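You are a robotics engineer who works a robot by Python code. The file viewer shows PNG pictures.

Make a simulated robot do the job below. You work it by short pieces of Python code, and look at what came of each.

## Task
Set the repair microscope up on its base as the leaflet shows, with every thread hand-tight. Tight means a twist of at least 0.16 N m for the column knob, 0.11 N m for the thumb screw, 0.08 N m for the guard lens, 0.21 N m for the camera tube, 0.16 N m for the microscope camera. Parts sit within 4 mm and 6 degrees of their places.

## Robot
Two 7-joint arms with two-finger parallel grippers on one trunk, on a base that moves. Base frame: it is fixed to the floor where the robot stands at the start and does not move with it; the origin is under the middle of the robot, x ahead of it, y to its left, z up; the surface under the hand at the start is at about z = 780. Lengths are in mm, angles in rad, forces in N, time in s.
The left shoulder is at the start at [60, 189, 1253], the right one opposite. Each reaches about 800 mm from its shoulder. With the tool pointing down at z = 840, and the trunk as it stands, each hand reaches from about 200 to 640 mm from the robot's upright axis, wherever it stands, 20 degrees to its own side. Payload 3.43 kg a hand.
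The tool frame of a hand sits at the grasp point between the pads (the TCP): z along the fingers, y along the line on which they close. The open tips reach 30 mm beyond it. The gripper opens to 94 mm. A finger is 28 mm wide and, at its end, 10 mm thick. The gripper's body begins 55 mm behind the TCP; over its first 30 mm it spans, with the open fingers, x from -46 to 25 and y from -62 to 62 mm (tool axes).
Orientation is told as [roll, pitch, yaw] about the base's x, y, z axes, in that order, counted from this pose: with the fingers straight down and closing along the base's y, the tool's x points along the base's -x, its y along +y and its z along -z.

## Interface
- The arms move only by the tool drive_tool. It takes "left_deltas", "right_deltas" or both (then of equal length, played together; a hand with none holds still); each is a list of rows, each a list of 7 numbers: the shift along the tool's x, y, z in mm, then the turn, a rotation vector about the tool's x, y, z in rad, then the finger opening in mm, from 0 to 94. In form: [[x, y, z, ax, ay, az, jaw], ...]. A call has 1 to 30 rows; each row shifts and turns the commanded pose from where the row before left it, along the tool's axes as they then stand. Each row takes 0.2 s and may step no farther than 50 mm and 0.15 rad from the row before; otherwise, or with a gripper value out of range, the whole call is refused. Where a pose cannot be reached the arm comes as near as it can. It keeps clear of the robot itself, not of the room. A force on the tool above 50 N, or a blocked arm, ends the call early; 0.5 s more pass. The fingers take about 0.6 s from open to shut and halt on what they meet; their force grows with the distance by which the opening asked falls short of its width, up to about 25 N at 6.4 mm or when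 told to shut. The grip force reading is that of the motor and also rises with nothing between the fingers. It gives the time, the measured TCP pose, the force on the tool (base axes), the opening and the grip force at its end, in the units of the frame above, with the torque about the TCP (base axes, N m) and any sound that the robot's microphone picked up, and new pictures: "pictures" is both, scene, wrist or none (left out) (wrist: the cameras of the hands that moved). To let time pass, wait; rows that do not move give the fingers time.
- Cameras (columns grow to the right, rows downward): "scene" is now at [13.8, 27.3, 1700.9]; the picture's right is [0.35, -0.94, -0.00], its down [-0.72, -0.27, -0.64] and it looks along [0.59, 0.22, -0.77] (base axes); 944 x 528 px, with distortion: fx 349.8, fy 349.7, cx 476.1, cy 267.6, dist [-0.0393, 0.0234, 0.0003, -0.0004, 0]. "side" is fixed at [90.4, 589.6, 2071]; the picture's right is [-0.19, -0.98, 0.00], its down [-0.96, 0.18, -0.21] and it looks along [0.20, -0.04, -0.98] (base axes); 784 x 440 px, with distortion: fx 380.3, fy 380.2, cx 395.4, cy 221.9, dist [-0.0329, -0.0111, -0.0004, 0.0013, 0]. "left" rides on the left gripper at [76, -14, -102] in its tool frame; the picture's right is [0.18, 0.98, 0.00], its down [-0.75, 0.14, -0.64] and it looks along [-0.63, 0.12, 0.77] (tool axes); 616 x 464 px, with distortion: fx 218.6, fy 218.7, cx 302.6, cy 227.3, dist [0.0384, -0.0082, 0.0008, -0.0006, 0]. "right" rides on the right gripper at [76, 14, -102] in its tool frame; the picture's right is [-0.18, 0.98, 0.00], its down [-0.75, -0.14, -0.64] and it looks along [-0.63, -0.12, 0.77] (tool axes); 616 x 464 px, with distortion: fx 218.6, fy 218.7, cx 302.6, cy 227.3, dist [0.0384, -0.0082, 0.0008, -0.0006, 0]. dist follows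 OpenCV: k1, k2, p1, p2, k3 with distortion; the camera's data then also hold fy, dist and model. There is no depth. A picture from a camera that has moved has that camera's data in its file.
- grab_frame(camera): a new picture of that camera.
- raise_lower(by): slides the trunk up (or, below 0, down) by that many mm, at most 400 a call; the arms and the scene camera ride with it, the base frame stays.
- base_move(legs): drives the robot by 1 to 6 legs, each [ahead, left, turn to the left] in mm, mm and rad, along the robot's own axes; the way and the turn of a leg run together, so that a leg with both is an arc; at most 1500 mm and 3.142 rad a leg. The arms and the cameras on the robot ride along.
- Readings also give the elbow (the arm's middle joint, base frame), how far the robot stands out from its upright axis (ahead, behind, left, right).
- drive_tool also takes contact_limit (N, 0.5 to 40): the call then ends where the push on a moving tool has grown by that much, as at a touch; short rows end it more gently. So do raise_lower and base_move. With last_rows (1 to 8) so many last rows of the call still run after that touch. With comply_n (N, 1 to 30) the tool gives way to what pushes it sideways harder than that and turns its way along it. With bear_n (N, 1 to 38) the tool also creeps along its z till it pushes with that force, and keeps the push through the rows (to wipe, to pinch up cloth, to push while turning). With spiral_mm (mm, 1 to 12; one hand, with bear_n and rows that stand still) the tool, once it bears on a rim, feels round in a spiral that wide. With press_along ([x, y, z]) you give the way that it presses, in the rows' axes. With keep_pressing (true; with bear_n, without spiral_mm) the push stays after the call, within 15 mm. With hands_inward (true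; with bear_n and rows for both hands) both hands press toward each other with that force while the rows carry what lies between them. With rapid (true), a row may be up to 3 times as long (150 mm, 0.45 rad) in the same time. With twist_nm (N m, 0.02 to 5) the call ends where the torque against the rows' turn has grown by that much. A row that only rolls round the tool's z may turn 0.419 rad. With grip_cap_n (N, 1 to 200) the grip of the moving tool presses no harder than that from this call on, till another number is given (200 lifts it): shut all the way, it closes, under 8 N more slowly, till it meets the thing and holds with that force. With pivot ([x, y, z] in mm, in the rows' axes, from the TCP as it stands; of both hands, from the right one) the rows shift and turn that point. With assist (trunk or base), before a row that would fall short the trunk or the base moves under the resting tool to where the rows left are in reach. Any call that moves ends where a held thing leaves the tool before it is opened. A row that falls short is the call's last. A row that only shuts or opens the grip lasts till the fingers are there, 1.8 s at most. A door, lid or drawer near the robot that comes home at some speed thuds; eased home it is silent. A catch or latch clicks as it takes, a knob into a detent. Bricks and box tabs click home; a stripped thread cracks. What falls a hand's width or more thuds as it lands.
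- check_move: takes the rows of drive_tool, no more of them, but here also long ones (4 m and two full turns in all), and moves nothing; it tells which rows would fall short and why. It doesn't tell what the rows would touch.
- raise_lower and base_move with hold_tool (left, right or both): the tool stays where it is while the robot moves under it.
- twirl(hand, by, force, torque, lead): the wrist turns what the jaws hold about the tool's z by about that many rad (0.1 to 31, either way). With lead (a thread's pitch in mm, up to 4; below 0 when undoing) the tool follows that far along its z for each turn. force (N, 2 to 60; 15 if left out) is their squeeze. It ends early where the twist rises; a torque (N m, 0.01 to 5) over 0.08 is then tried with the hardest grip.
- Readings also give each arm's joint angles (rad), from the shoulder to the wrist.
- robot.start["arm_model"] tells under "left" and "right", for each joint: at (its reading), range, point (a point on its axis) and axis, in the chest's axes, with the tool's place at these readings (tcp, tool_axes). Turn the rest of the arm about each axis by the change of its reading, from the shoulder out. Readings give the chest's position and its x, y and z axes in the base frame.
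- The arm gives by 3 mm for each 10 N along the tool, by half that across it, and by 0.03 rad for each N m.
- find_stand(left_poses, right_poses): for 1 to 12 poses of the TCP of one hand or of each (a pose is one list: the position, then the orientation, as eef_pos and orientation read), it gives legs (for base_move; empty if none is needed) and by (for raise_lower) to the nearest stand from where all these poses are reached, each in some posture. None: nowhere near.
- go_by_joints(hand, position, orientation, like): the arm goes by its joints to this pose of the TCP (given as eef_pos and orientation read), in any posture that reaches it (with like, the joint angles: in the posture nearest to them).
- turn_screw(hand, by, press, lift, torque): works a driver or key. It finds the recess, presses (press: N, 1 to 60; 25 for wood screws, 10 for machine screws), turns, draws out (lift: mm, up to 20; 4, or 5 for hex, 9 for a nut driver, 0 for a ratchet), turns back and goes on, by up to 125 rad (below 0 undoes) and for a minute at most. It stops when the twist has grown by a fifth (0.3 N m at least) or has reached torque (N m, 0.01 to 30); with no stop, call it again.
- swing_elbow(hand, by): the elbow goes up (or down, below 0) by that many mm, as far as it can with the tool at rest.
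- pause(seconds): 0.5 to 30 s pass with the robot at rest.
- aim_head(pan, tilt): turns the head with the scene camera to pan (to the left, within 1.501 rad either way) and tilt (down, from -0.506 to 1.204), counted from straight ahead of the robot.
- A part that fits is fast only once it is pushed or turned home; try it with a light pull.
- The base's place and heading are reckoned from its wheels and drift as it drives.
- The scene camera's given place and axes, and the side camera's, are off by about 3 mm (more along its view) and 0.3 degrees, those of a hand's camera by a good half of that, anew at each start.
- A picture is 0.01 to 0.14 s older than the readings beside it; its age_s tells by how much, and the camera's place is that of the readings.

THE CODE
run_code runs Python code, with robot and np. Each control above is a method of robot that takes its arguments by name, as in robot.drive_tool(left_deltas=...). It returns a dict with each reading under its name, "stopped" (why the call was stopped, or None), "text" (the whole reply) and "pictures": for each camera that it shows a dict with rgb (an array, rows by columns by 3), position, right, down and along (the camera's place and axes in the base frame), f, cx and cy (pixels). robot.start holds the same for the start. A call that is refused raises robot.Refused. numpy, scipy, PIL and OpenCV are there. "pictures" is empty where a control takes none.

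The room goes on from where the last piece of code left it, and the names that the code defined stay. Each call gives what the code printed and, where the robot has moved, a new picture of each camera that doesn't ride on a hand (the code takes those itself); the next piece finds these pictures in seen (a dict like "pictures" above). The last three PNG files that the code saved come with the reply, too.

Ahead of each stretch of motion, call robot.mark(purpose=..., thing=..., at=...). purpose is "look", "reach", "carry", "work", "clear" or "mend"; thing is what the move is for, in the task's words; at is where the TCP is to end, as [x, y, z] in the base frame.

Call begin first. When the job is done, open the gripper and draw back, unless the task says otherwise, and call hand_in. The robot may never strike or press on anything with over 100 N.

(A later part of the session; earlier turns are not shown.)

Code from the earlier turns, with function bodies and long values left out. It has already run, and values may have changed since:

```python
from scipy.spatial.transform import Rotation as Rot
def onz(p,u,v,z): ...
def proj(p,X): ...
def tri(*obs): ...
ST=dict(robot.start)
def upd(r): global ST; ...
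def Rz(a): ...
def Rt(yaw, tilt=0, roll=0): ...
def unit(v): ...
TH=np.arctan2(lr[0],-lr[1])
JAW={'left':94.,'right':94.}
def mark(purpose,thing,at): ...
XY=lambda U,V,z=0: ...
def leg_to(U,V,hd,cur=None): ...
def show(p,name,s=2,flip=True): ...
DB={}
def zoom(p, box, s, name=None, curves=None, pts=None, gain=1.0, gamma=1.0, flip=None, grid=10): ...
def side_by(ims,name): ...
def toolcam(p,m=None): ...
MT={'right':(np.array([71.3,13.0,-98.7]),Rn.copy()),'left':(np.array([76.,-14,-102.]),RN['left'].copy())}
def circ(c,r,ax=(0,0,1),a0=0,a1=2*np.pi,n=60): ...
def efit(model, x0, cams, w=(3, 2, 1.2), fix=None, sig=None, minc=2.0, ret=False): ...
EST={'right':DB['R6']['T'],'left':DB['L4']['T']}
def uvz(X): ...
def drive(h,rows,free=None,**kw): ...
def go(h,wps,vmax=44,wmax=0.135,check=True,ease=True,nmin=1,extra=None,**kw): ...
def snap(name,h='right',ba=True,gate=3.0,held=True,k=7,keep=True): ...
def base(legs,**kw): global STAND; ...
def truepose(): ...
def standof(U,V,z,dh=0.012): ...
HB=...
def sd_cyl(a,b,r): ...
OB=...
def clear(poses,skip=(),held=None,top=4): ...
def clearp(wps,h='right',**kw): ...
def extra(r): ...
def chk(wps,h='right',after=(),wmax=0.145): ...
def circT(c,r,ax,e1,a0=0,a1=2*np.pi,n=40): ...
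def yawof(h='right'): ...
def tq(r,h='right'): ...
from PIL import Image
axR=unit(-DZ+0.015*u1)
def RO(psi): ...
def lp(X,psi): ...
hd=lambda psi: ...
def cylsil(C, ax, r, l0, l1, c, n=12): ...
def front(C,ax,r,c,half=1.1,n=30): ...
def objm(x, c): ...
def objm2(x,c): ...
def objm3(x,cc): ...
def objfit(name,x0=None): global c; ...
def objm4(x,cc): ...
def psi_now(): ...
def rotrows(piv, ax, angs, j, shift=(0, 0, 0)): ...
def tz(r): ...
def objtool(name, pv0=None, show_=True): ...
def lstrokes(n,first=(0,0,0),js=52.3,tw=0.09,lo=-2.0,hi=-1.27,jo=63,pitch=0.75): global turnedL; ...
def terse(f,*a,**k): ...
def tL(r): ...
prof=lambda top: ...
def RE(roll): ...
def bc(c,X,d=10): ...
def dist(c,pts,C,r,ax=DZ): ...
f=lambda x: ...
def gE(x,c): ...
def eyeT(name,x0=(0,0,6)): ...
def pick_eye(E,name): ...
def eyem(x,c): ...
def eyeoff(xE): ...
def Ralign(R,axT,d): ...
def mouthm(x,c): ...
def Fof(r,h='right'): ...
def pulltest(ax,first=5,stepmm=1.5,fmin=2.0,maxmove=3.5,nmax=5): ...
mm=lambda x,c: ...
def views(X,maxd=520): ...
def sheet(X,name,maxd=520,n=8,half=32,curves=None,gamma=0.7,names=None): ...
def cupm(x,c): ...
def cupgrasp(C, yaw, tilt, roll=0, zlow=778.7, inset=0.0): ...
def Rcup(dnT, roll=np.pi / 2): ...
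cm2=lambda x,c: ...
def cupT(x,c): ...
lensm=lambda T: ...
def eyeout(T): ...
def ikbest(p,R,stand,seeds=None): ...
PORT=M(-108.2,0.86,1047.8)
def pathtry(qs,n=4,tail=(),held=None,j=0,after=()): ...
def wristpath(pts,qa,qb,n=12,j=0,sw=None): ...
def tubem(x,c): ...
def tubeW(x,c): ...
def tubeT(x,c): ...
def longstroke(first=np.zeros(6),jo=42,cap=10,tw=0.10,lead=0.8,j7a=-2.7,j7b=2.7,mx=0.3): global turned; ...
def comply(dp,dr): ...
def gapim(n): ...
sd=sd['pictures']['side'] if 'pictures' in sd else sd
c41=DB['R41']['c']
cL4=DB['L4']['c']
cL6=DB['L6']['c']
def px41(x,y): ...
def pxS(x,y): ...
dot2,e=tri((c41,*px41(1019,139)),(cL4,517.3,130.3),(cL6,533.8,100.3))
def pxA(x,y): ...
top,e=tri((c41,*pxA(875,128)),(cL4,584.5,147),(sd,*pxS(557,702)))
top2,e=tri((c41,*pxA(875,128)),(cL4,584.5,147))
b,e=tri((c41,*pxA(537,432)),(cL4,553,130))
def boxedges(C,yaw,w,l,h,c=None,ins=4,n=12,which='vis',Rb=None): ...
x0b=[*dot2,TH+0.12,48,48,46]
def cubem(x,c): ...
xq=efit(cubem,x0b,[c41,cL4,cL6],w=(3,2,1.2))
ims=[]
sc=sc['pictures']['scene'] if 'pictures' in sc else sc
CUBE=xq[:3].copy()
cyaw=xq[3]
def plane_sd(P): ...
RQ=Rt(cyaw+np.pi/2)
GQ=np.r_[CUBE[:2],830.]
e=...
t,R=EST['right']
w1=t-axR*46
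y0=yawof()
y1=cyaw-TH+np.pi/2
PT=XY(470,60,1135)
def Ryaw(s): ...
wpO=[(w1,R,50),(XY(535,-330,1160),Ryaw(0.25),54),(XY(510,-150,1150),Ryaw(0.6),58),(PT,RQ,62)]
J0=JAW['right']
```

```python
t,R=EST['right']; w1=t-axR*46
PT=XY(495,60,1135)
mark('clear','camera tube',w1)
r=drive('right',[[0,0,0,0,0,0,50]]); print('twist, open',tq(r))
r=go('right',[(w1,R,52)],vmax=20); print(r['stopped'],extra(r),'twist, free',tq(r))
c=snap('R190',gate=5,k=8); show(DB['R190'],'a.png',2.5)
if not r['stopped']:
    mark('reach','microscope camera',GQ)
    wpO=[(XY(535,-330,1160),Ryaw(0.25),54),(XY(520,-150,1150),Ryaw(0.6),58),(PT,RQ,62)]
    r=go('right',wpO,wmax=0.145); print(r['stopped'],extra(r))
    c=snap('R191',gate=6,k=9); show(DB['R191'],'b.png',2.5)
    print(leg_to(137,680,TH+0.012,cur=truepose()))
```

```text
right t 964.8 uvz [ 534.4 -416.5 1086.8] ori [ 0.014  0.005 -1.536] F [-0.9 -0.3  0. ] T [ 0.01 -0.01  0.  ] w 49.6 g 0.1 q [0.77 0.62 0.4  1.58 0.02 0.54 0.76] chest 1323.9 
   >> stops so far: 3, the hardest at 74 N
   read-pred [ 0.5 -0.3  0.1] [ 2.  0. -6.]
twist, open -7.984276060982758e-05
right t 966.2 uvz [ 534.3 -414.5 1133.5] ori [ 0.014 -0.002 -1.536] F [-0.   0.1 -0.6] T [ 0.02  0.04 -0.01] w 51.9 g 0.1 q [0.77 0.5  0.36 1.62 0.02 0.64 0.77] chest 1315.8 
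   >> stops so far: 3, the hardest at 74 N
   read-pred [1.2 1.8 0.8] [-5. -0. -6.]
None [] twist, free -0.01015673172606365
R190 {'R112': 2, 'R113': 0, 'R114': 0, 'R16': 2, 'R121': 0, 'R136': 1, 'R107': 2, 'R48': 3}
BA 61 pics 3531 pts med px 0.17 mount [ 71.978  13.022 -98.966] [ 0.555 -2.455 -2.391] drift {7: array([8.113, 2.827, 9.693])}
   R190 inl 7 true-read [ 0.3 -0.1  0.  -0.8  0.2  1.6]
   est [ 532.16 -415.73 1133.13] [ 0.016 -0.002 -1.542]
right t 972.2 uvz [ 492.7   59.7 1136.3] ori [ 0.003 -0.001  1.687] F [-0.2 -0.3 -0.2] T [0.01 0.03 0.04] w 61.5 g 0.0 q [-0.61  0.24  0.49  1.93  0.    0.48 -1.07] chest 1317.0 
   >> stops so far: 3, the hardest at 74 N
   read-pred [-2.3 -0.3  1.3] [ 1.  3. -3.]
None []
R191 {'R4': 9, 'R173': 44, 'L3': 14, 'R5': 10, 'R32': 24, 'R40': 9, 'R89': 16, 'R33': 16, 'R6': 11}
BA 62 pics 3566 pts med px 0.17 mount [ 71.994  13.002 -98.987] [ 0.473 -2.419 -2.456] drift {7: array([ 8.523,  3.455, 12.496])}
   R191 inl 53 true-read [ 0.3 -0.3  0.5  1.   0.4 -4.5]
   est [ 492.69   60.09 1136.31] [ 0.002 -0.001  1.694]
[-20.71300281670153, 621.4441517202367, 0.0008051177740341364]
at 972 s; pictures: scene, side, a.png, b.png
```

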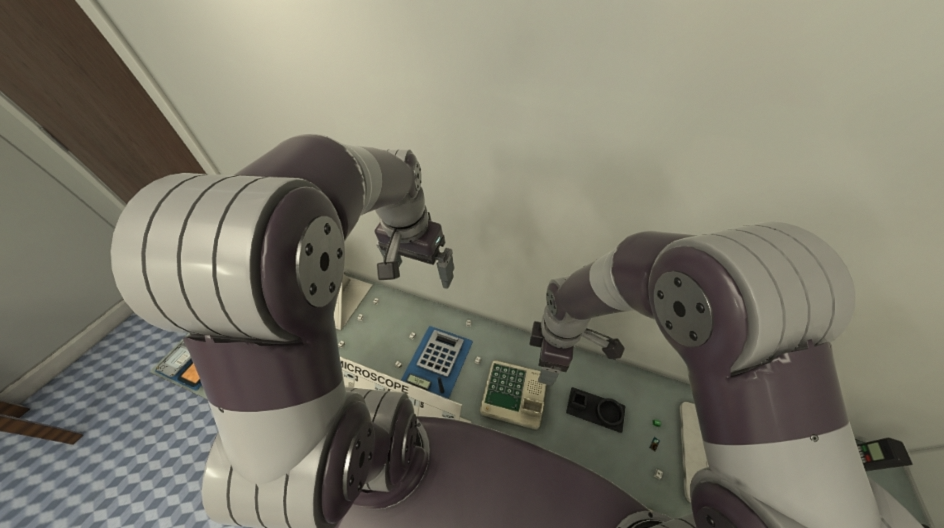

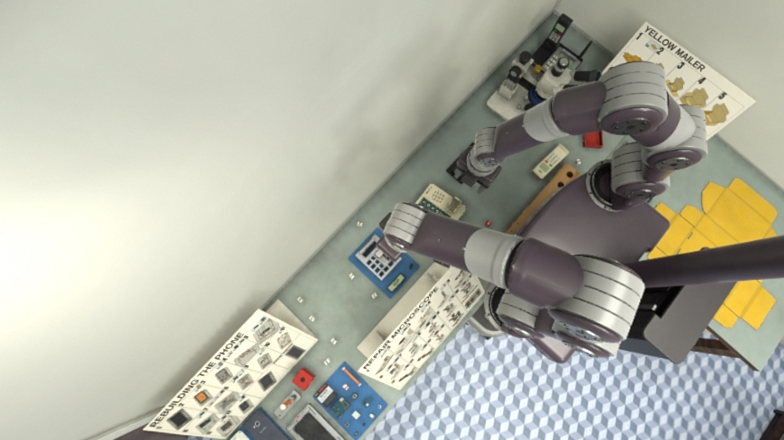

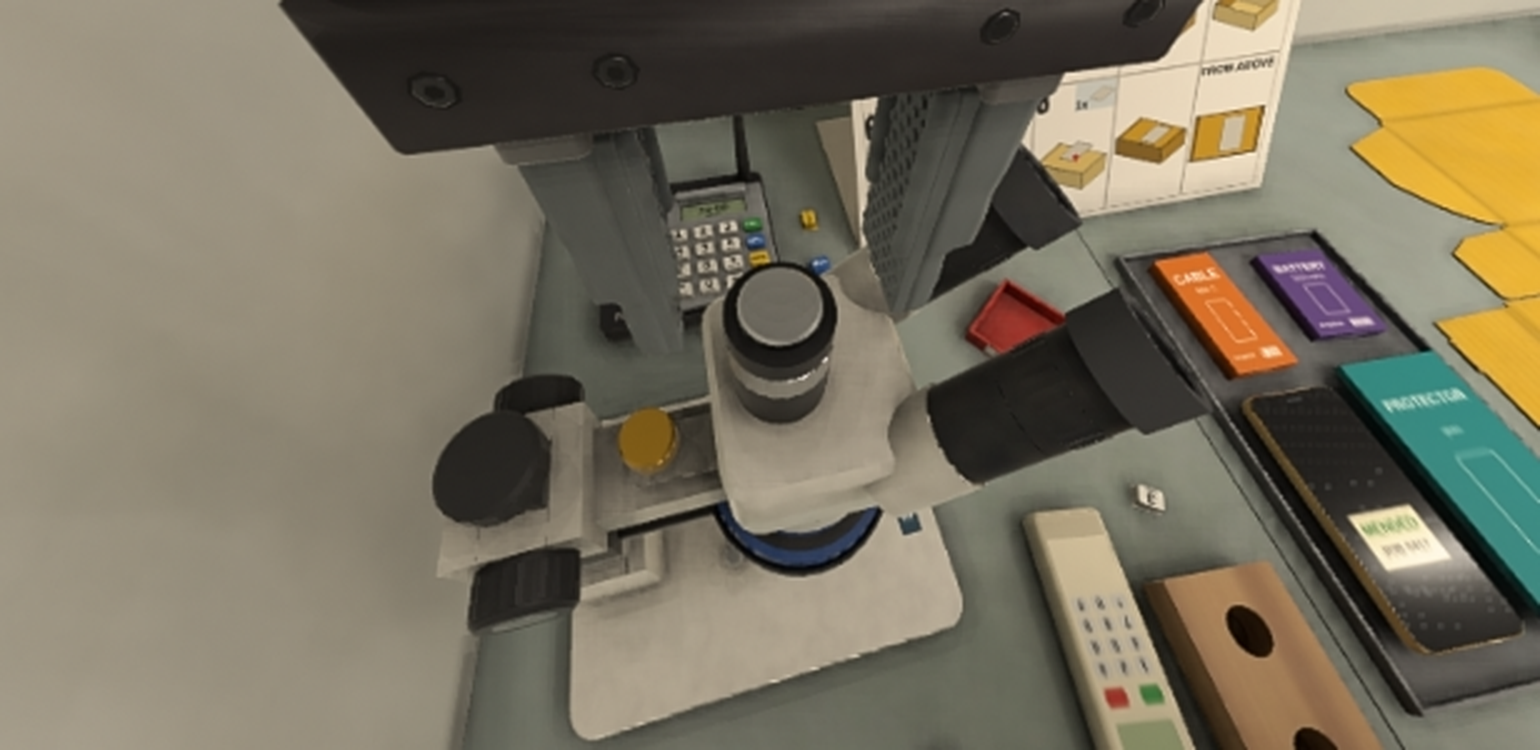

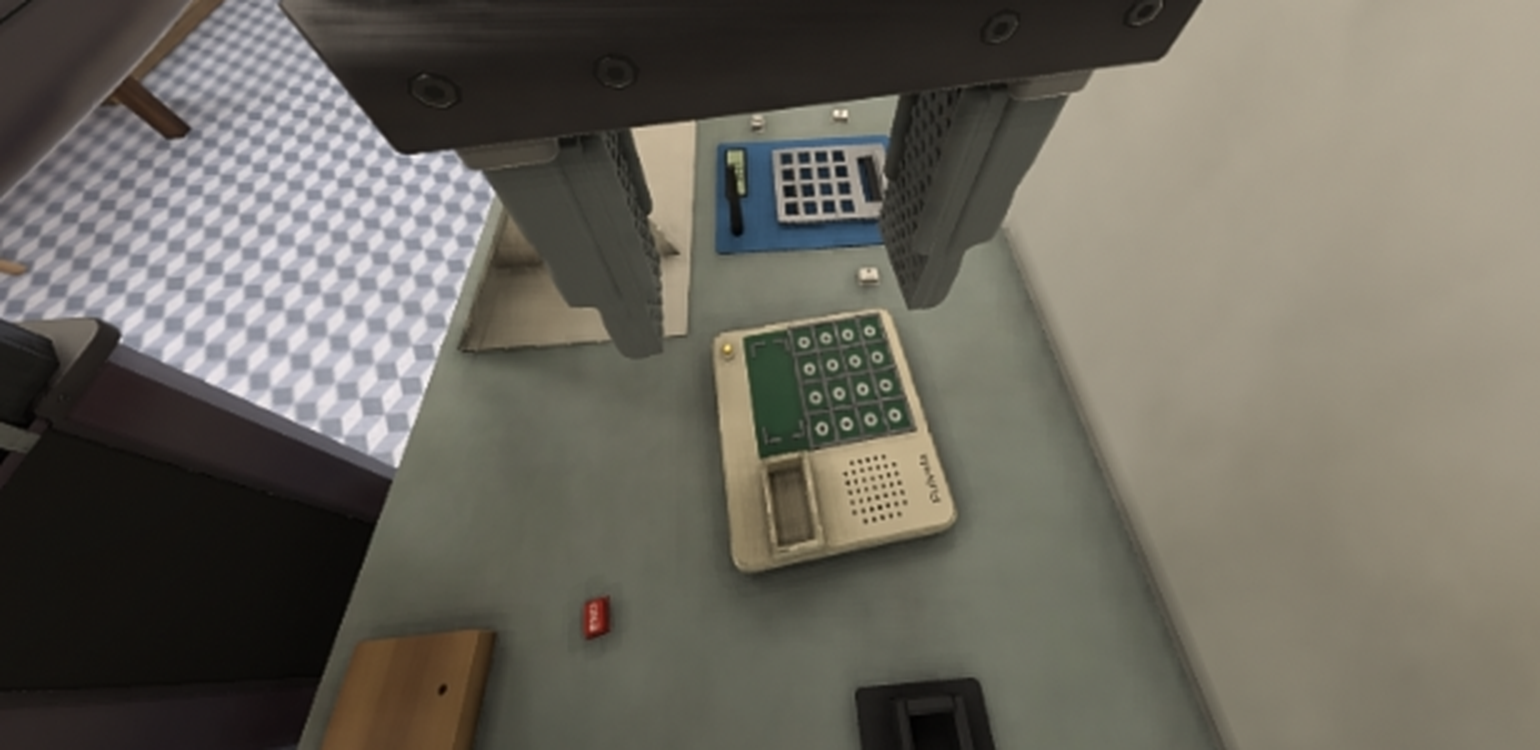

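```python
mark('reach','microscope camera',GQ)
r=base([leg_to(137,680,TH+0.012,cur=truepose())])
c=snap('R192',gate=12,k=9); print(uvz(EST['right'][0]),uvz(np.r_[truepose()[:2],0])); show(DB['R192'],'a.png',2.5)
print(np.round(proj(c,CUBE)))
```

```text
[-298.1, 635.2, 0.641] None
right t 975.9 uvz [ 458.   682.8 1136.6] ori [ 0.001 -0.001  1.689] F [ 0.4 -1.2 -0.1] T [ 0.02 -0.   -0.03] w 61.5 g 0.1 q [-0.61  0.24  0.49  1.93  0.    0.48 -1.07] chest 1315.1 
   >> stops so far: 3, the hardest at 74 N
R192 {'R41': 8, 'R42': 3, 'R85': 1, 'L4': 17, 'R86': 0, 'R191': 0, 'R5': 0, 'R6': 0, 'R7': 0}
BA 63 pics 3582 pts med px 0.17 mount [ 71.993  13.    -98.989] [ 0.469 -2.401 -2.465] drift {8: array([18.176,  7.378, 19.128])}
   R192 inl 20 true-read [-0.  -0.  -0.  -0.  -0.1  0. ]
   est [ 461.97  679.46 1136.35] [ 0.002 -0.002  1.695]
[ 461.972  679.456 1136.35 ] [139.242 674.807   0.   ]
[303. 168.]
at 976 s; pictures: scene, side, a.png
```

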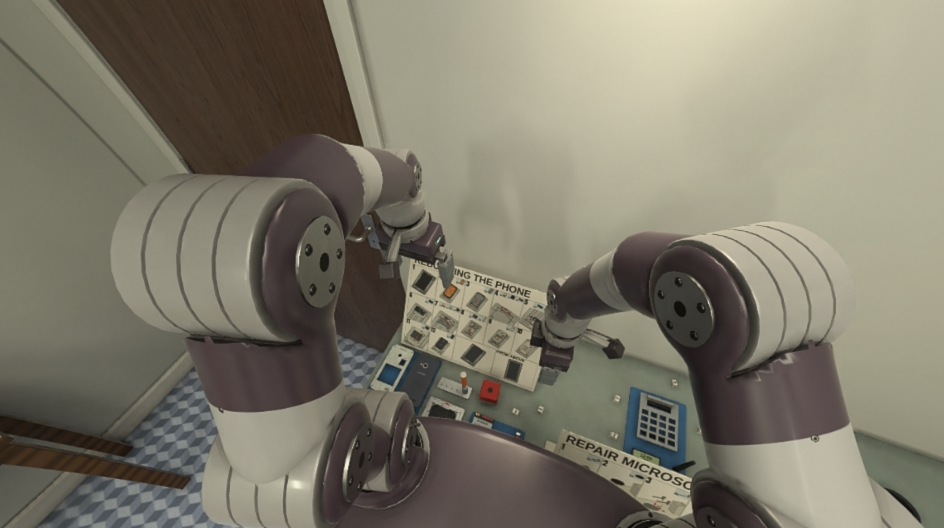

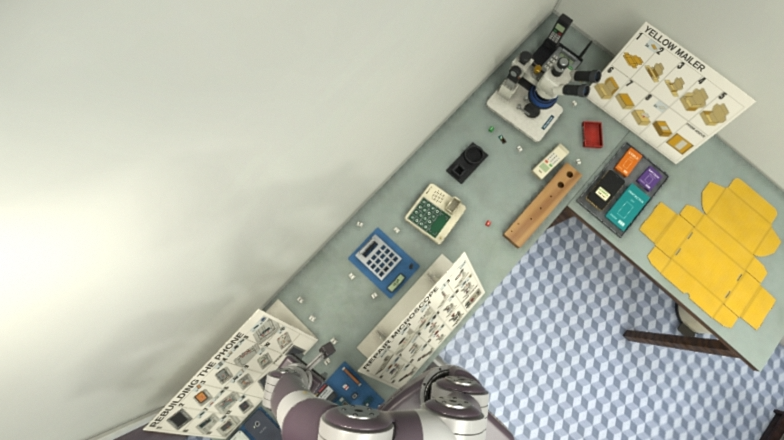

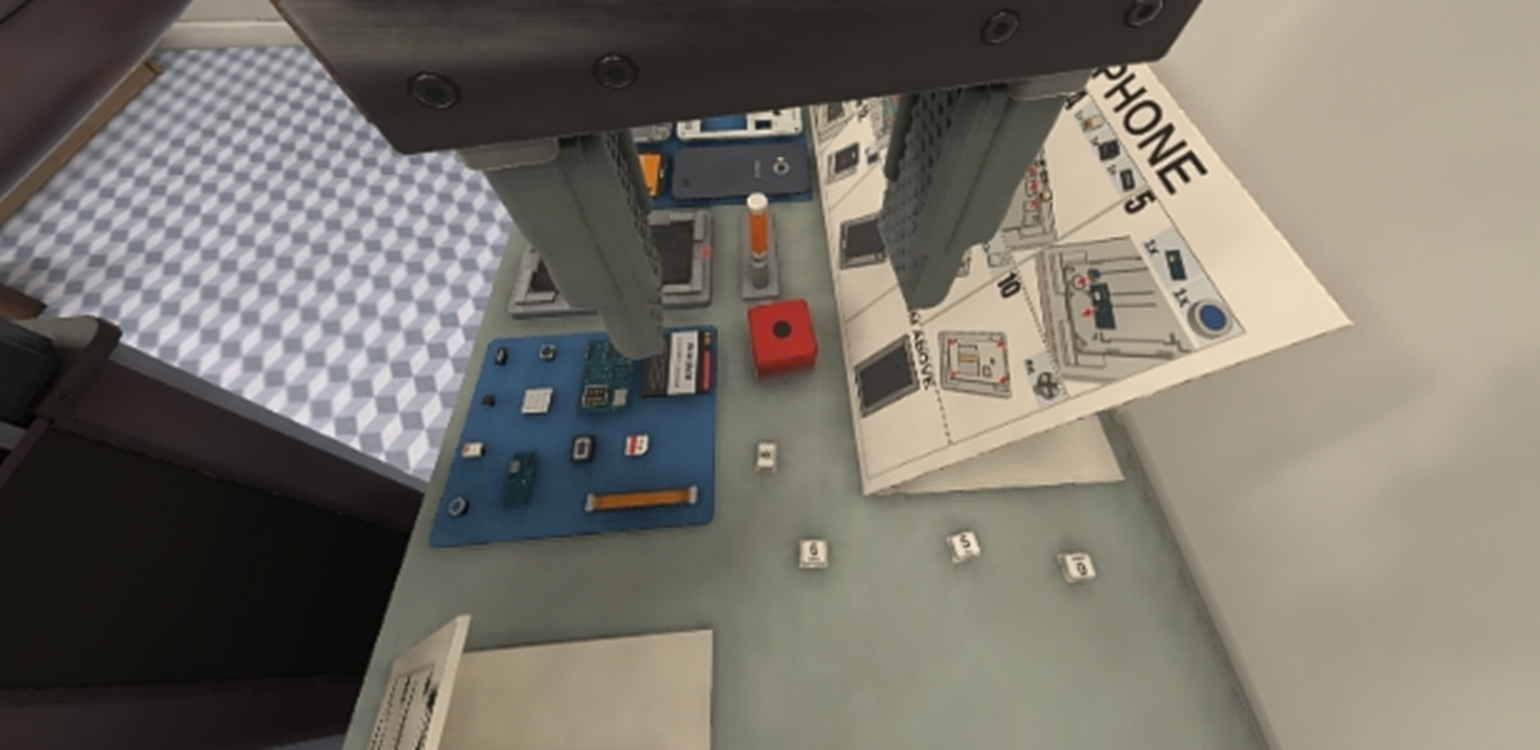

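```python
c92=DB['R192']['c']
def cubeTop(x,c): return boxedges(np.array(x[:3]),x[3],x[4],x[5],x[6],c)+[circ(np.array(x[:3]),6.5,n=20)]
xq2=efit(cubeTop,[*CUBE,cyaw,48,48,42],[c92],w=(3,2,1.2),fix=[2,4,5]); print(uvz(xq2[:3]),xq2[3]-TH)
H=np.r_[xq2[:2],878.]; RQ=Rt(xq2[3]+np.pi/2)
wp=[(H+XY(0,-30,70),RQ,64),(H,RQ,64)]
cl=clearp(wp); ok=chk(wp,after=[(H-[0,0,48],RQ)])
if ok and cl>10 and np.linalg.norm(xq2[:2]-CUBE[:2])<6:
    mark('reach','microscope camera',np.r_[xq2[:2],830])
    r=go('right',wp,vmax=38); print(r['stopped'],extra(r))
    c=snap('R193',gate=5,k=8); show(DB['R193'],'a.png',2.5)
```

```text
fit [-98.868 918.946 823.825   0.797  48.     48.     30.823] n 115 med 0.24
[468.135 796.923 823.825] 0.15865262251324574
   clear: [(('camera', 'leaflet'), 29.5, 4), (('housing', 'sdriver'), 38.4, 7), (('fingers', 'phoneleaf'), 46.4, 7), (('fingers', 'sdriver'), 47.3, 7)]
  rows 8 k 1 every row is in reach
right t 978.7 uvz [469.9 797.5 877.8] ori [-0.001  0.002  1.731] F [-0.1 -1.1 -0.4] T [0.03 0.   0.  ] w 63.5 g 0.1 q [-0.84  1.15  0.51  1.2  -0.01  0.28 -0.86] chest 1316.3 
   >> stops so far: 3, the hardest at 74 N
   read-pred [ 1.8  0.5 -0.2] [-2. -1.  1.]
None []
R193 {'R41': 5, 'R42': 1, 'R192': 13, 'R86': 0, 'R85': 0, 'L4': 6, 'R7': 0, 'R6': 0}
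BA 64 pics 3598 pts med px 0.17 mount [ 71.983  12.997 -98.992] [ 0.452 -2.344 -2.466] drift {8: array([18.826,  8.262, 20.014])}
   R193 inl 20 true-read [ 0.   0.2 -0.1  0.1 -0.  -0.2]
   est [469.65 798.35 877.88] [-0.001  0.002  1.732]
at 979 s; pictures: scene, side, a.png
```

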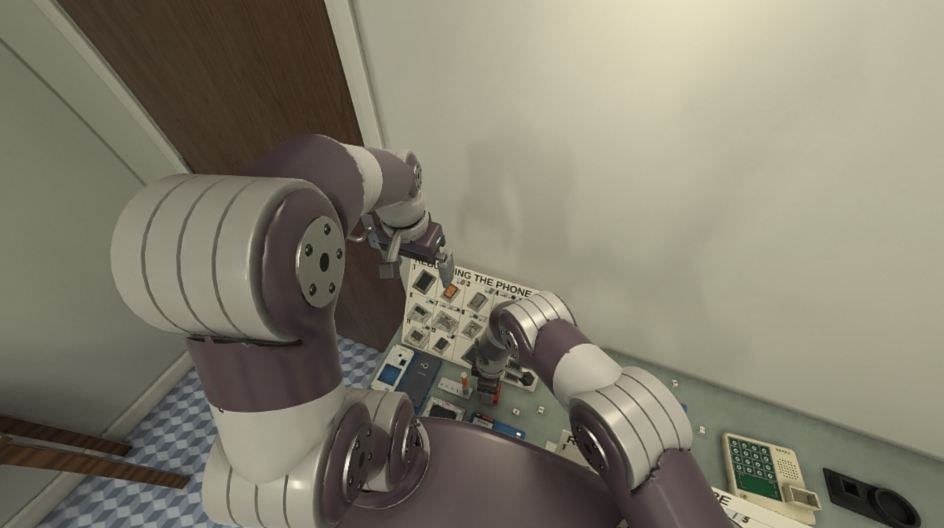

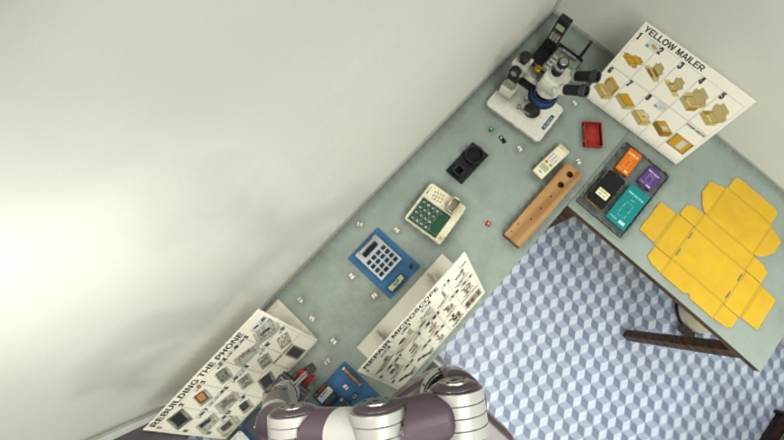

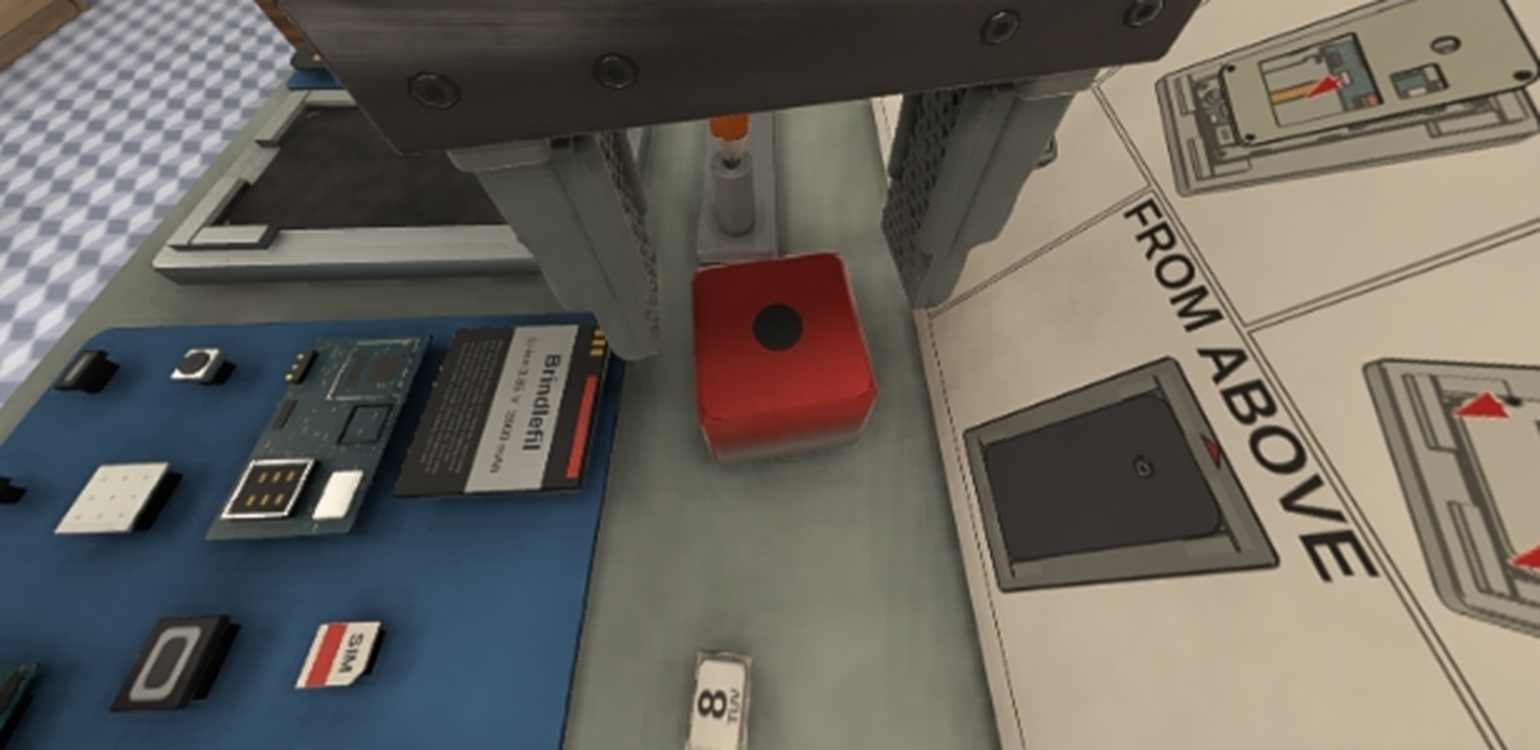

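```python
c93=DB['R193']['c']; c92=DB['R192']['c']; c41=DB['R41']['c']
dm=lambda x,c:[circ(np.array(x[:3]),x[3],n=30)]
xd=efit(dm,[*xq2[:3],7],[c93,c92,c41],w=(2.5,1.5,1)); print(uvz(xd[:3]))
xd1=efit(dm,xd,[c93],w=(1.5,1),fix=[2]); print(uvz(xd1[:3]))
def sq(C,B,w,dz,ins=5,n=14,sides=(0,1,2,3)):
    S=[np.array(s) for s in ((1,0),(0,1),(-1,0),(0,-1))]
    return [np.linspace(C+B@np.r_[S[i]*w/2-S[(i+1)%4]*(w/2-ins),dz],C+B@np.r_[S[i]*w/2+S[(i+1)%4]*(w/2-ins),dz],n) for i in sides]
# sides: 0 wall, 1 left (far), 2 robot, 3 right (near)
cq=lambda x,c:sq(np.array(x[:3]),Rz(x[3]),x[4],-0.8,sides=(0,1,2))+sq(np.array(x[:3]),Rz(x[3]),x[4],-x[5],sides=(3,))+[circ(np.array(x[:3]),xd1[3],n=30)]
xq3=efit(cq,[*xd1[:3],xq2[3],48,40],[c93],w=(3,2,1.2),fix=[2]); print(uvz(xq3[:3]),xq3[3]-TH)
uv=proj(c93,xq3[:3]); a=zoom(c93,(uv[0]-48,uv[1]-62,uv[0]+48,uv[1]+92),6,None,gamma=0.7,curves=[(cv,1) for cv in cq(xq3,c93)])
p25=lambda x,y:(615.5-(x+.5)/2.5,299.5-(y+.5)/2.5)
tp,e=tri((c92,*p25(757,203)),(c41,*pxA(875,128)),(DB['L4']['c'],584.5,147)); print('top',uvz(tp),e)
bs,e=tri((c93,*p25(731,165)),(c92,*p25(760,260)),(c41,*pxA(537,432))); print('socket',uvz(bs),e)
for P in (tp,bs): print(np.round(Rz(xq3[3]).T@(P-xq3[:3]),1))
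uv=proj(c92,tp); b=zoom(c92,(uv[0]-24,uv[1]-70,uv[0]+24,uv[1]+7),12,None,gamma=0.7,curves=[circ(tp,7.5),circ(bs,7.5)])
side_by([a,b],'a.png') if 'side_by' in globals() and False else Image.fromarray(np.hstack([np.array(a),np.array(b)])).save('a.png')
```

```text
fit [-97.787 918.718 825.189   7.313] n 90 med 0.06
[468.868 796.096 825.189]
   fit [-97.757 918.741 825.189   7.35 ] n 30 med 0.04
[468.906 796.096 825.189]
   fit [-97.719 918.71  825.189   0.788  47.211  41.985] n 77 med 0.11
[468.918 796.048 825.189] 0.15011127908824096
top [453.433 859.138 907.737] [0.79, 1.52, 0.75]
socket [453.152 860.265 825.526] [0.6, 0.65, 0.09]
[-5.9 64.7 82.5]
[-6.  65.9  0.3]
at 979 s; pictures: a.png
```

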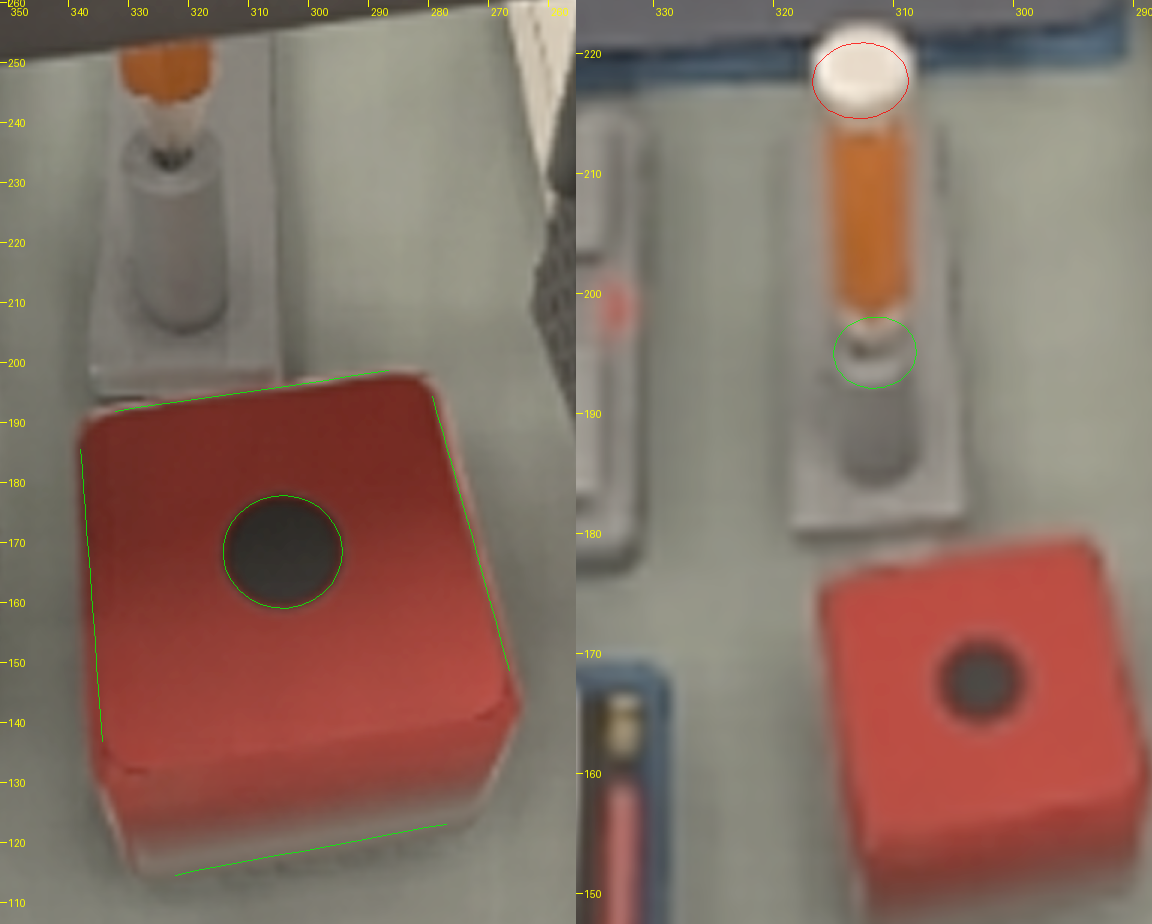

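```python
CUBE=xq3[:3].copy(); RQ=Rt(xq3[3]+np.pi/2); GQ=np.r_[CUBE[:2],831.]
mark('reach','microscope camera',GQ)
r=go('right',[(GQ+[0,0,34],RQ,64),(GQ,RQ,62)],vmax=9,contact_limit=3)
print(r['stopped'])
snap('R194',ba=False); ct=toolcam(DB['R194'],MT['right'])
dT=lambda x,c:[circT(np.array(x[:3]),7.33,np.array([0,0,1.]),np.array([1.,0,0]),n=36)]
xD=efit(dT,[0,0,5.8],[ct],w=(4,2.5,1.5,1)); xD2=efit(dT,[0,0,EST['right'][0][2]-CUBE[2]],[ct],w=(4,2.5,1.5,1),fix=[2])
show(DB['R194'],'a.png',2.5)
```

```text
right t 981.1 uvz [467.2 794.5 829.8] ori [0.005 0.003 1.72 ] F [-0.8  0.3  1.2] T [ 0.02 -0.02  0.  ] w 62.8 g 0.1 q [-0.83  1.31  0.48  1.07  0.01  0.27 -0.87] chest 1316.3 
   >> stops so far: 3, the hardest at 74 N
   read-pred [-1.7 -1.5 -1.2] [-4.  4. -1.]
None
   est [468.5  795.66 830.7 ] [0.001 0.001 1.721]
   fit [-0.636 -0.867  4.753] n 36 med 0.04
   fit [-1.153 -0.963  5.511] n 36 med 0.08
at 981 s; pictures: scene, side, a.png
```

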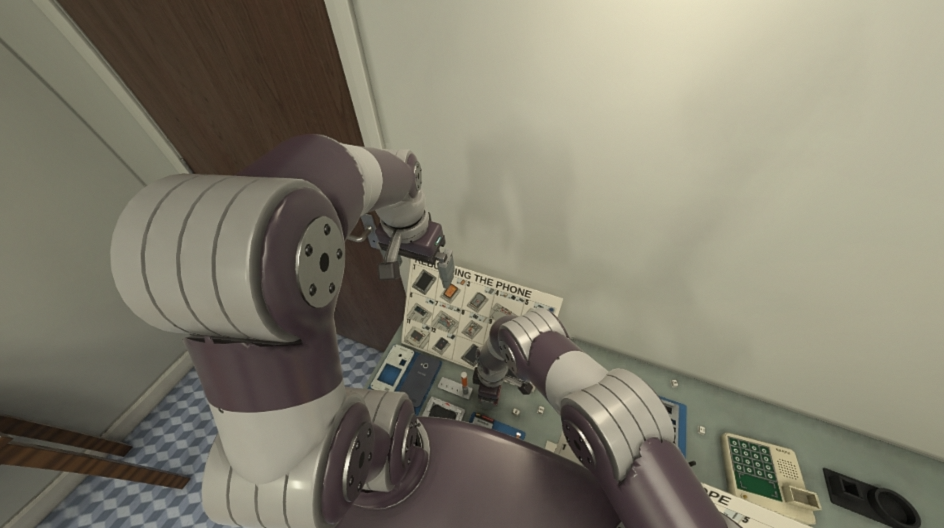

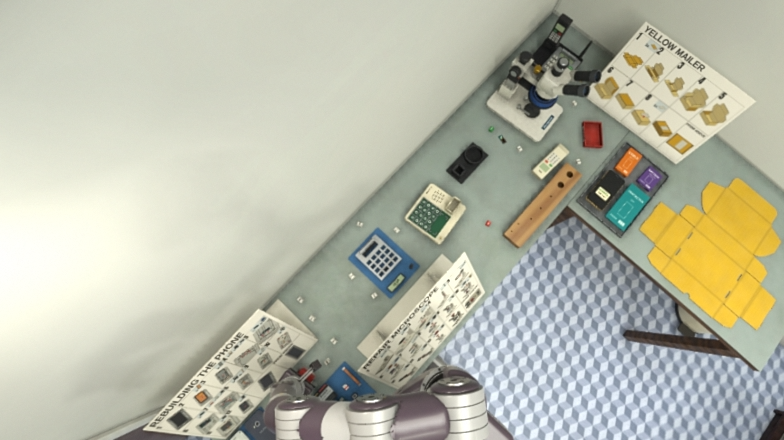

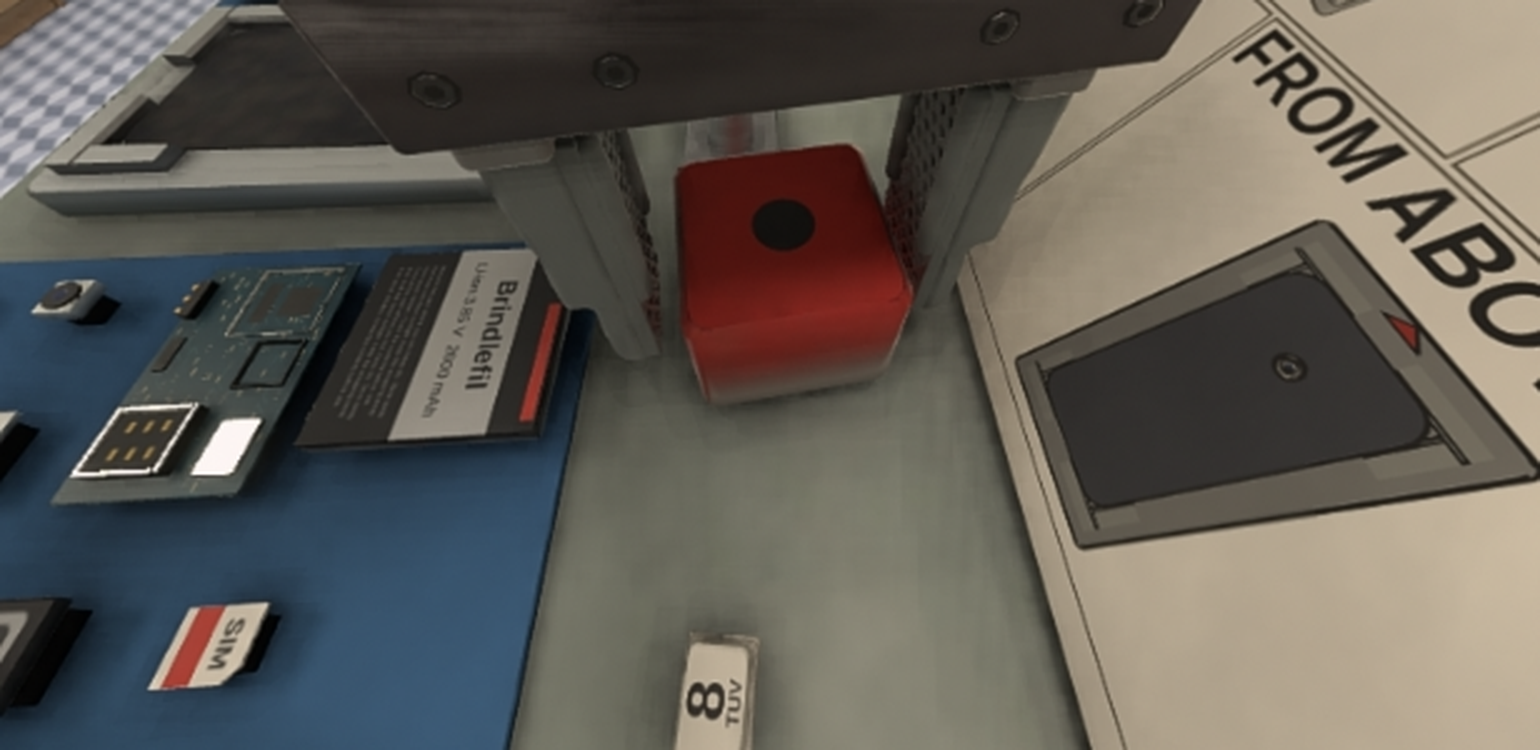

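```python
r=drive('right',[[-0.6,-0.6,0,0,0,0,60],[0,0,0,0,0,0,0]],grip_cap_n=200); Tg=EST['right']
if not r['stopped'] and 44<ST['right_width']<57:
    mark('carry','microscope camera',PORT+[0,0,88])
    p0,R0=EST['right']; r=go('right',[(p0+XY(0,-2,25),R0,0),(p0+XY(0,-10,52),R0,0)],vmax=15,extra=[[0]*7]*2); print(extra(r))
    snap('R195',ba=False); ct=toolcam(DB['R195'],MT['right'])
    xD=efit(dT,[0,0,4.8],[ct],w=(4,2.5,1.5,1))
    show(DB['R195'],'a.png',2.5)
```

```text
right t 982.4 uvz [467.5 794.6 832.5] ori [0.005 0.003 1.72 ] F [-0.1 -0.   5.4] T [-0.07  0.05  0.02] w 51.3 g 24.6 q [-0.83  1.31  0.48  1.08  0.01  0.28 -0.87] chest 1316.3 
   >> stops so far: 3, the hardest at 74 N
   read-pred [-1.5 -1.8  1.8] [-3.  3. -1.]
right t 983.9 uvz [468.6 784.9 883.5] ori [0.003 0.003 1.72 ] F [ 0.9  0.4 -1.3] T [-0.02  0.    0.  ] w 51.4 g 24.7 q [-0.82  1.1   0.54  1.25  0.    0.26 -0.88] chest 1316.3 
   >> stops so far: 3, the hardest at 74 N
   read-pred [ 0.  -1.   0.4] [-2.  1. -1.]
['right_mean force: [0.03, -0.34, -0.74]']
   est [468.63 785.66 883.24] [0.002 0.002 1.72 ]
   fit [0.681 1.264 5.804] n 36 med 0.10
at 984 s; pictures: scene, side, a.png
```

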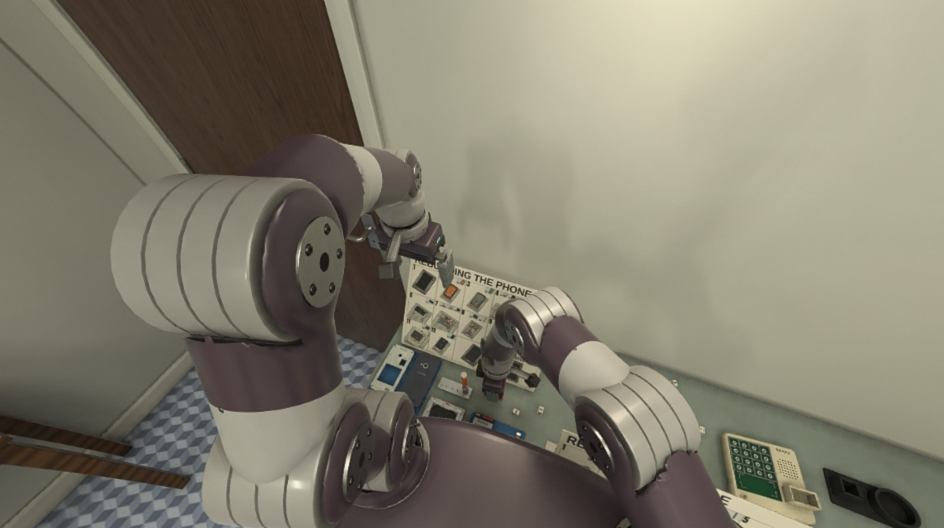

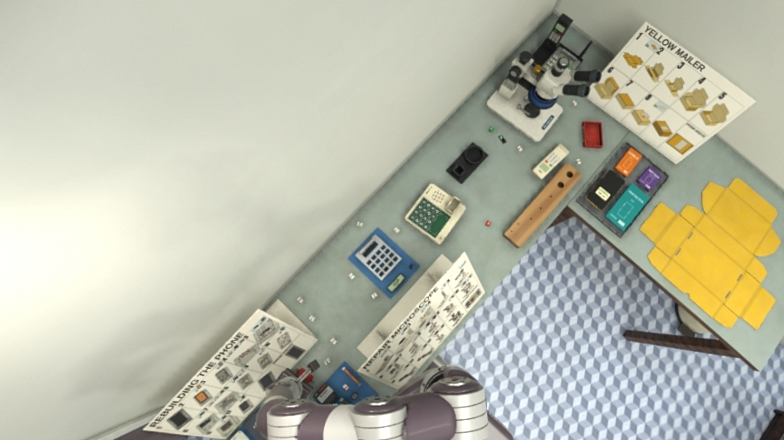

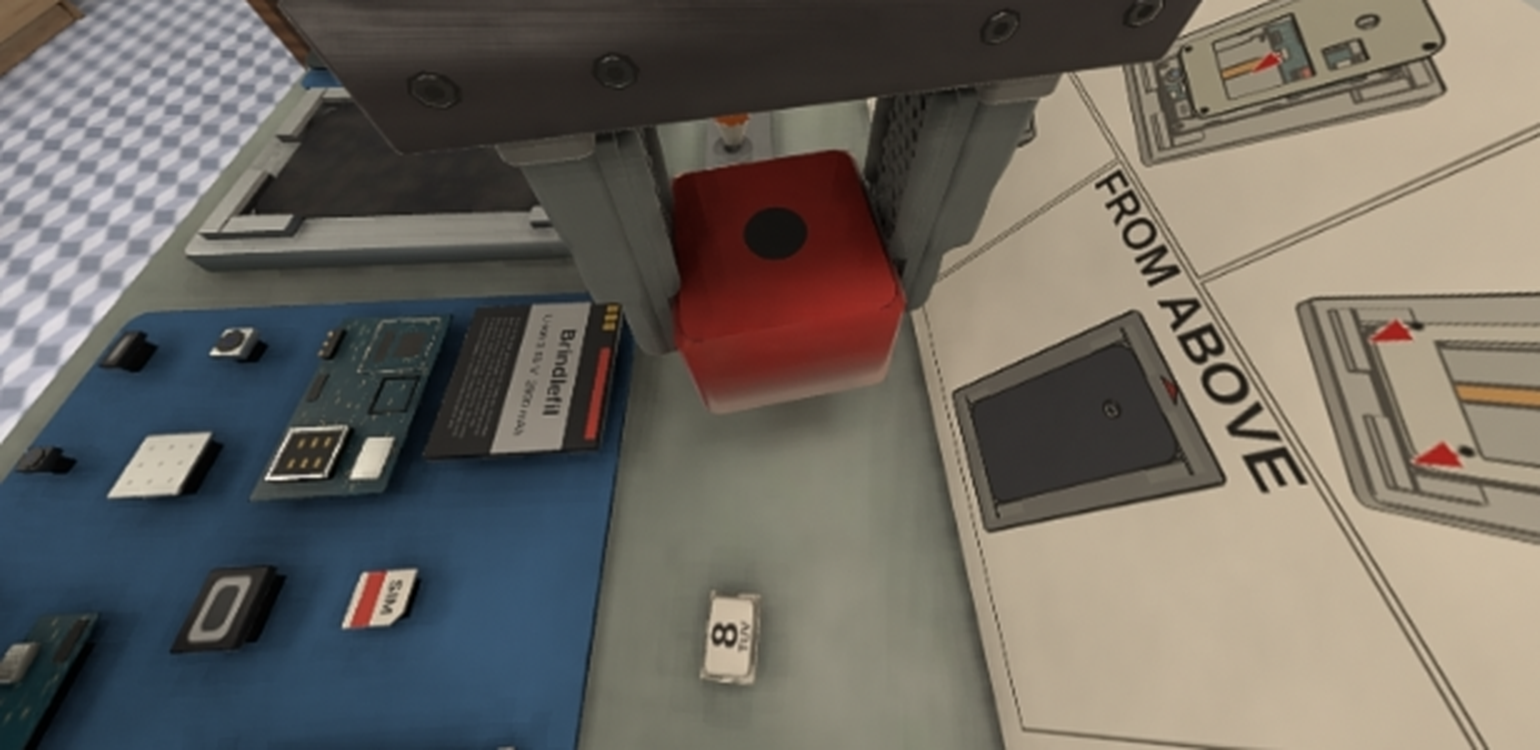

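```python
ct4=toolcam(DB['R194'],MT['right']); ct5=toolcam(DB['R195'],MT['right'])
def cubeH(x,c):
    C=np.array(x[:3]); B=Rot.from_rotvec(x[3:6]).as_matrix(); wf,wn,hb,ws=x[6:10]
    L=lambda a,b,n=14:np.linspace(C+B@np.array(a,float),C+B@np.array(b,float),n)
    return [circT(C,7.33,B[:,2],B[:,0],n=36),
            L((-wf,-18,1),(-wf,18,1),20), L((wn,-18,hb),(wn,18,hb),20),
            L((wn-.8,ws,24),(wn-.8,ws,38),10), L((wn-.8,-ws,10),(wn-.8,-ws,38),14)]
t4,R4_=DB['R194']['T']; rv=Rot.from_matrix(R4_.T@RQ).as_rotvec(); print(rv)
x4=efit(cubeH,[-.64,-.87,4.75,*rv,23.8,24,42,24],[ct4],w=(3,2,1.2,1),fix=[3,4,5])
x4b=efit(cubeH,x4,[ct4],w=(1.5,1),fix=[6,7,8,9])
x5=efit(cubeH,[.68,1.26,5.8,0,0,0,*x4[6:]],[ct5],w=(4,3,2,1.2,1),fix=[6,7,8,9])
box=(245,122,355,250)
a=zoom(ct4,box,6,None,gamma=0.7,curves=[(cv,1) for cv in cubeH(x4,ct4)]); b=zoom(ct5,box,6,None,gamma=0.7,curves=[(cv,1) for cv in cubeH(x5,ct5)])
Image.fromarray(np.hstack([np.array(a),np.array(b)])).save('a.png')
```

```text
[ 0.001 -0.001 -0.   ]
   fit [-0.672 -0.874  4.803  0.001 -0.001 -0.    23.678 24.331 41.65  23.615] n 97 med 0.10
   fit [-0.713 -0.887  4.867  0.006 -0.001  0.011 23.678 24.331 41.65  23.615] n 98 med 0.07
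   fit [ 0.402  1.224  6.207  0.043  0.006  0.004 23.678 24.331 41.65  23.615] n 91 med 0.06
at 984 s; pictures: a.png
```

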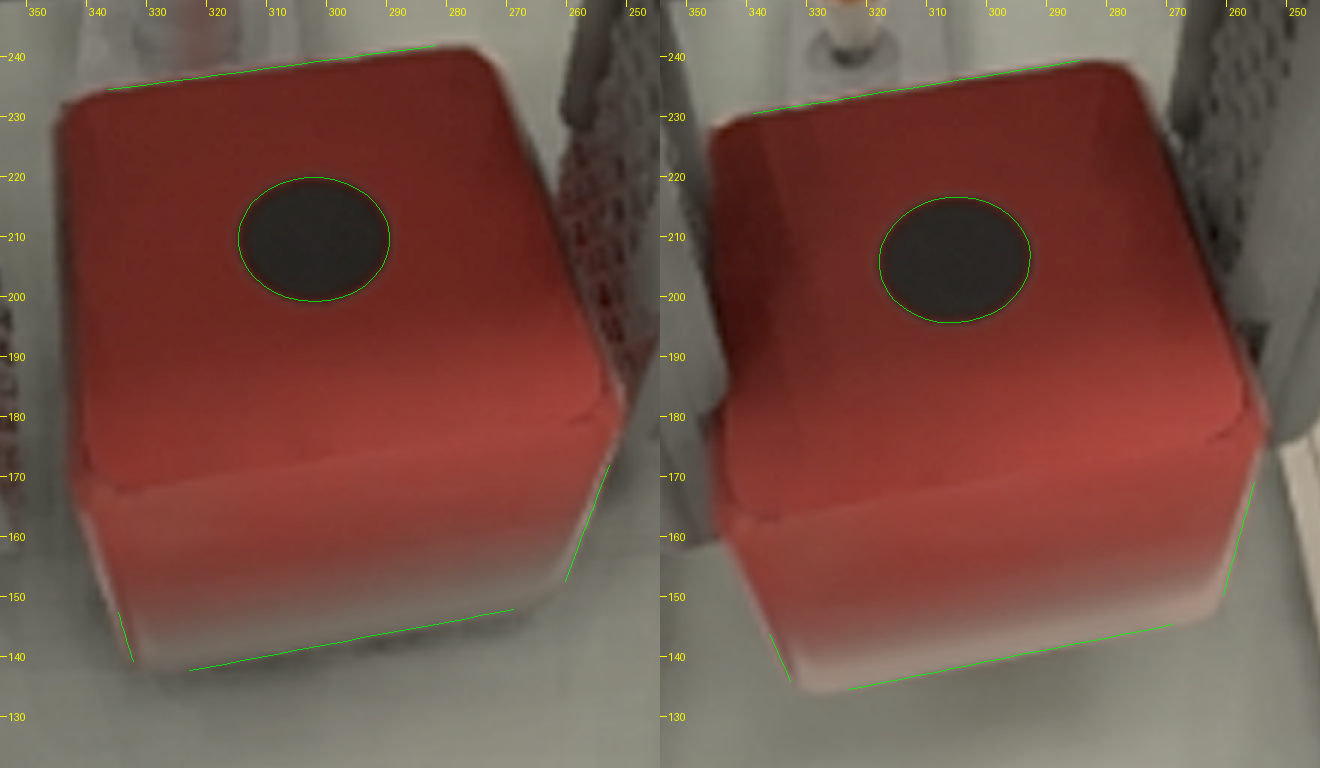

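```python
r=upd(robot.pause(seconds=4)); print(r['right_width'],r['right_gripper_force'],extra(r))
snap('R196',ba=False); ct6=toolcam(DB['R196'],MT['right'])
x6=efit(cubeH,x5,[ct6],w=(2,1.2,1),fix=[6,7,8,9]); print(np.round(x6-x5,3))
print(np.round(efit(dT,[.6,1.2,5.8],[ct6],w=(2,1.2,1))-xD,2))
```

```text
49.2 24.8 ['right_mean force: [0.07, -0.04, -1.2]']
   est [468.63 785.66 883.24] [0.002 0.002 1.72 ]
   fit [ 0.323  0.018  8.636 -0.012  0.006 -0.001 23.678 24.331 41.65  23.615] n 89 med 0.08
[-0.079 -1.207  2.428 -0.055  0.001 -0.005  0.     0.     0.     0.   ]
   fit [0.208 0.006 8.816] n 36 med 0.03
[-0.47 -1.26  3.01]
at 988 s; pictures: scene, side
```

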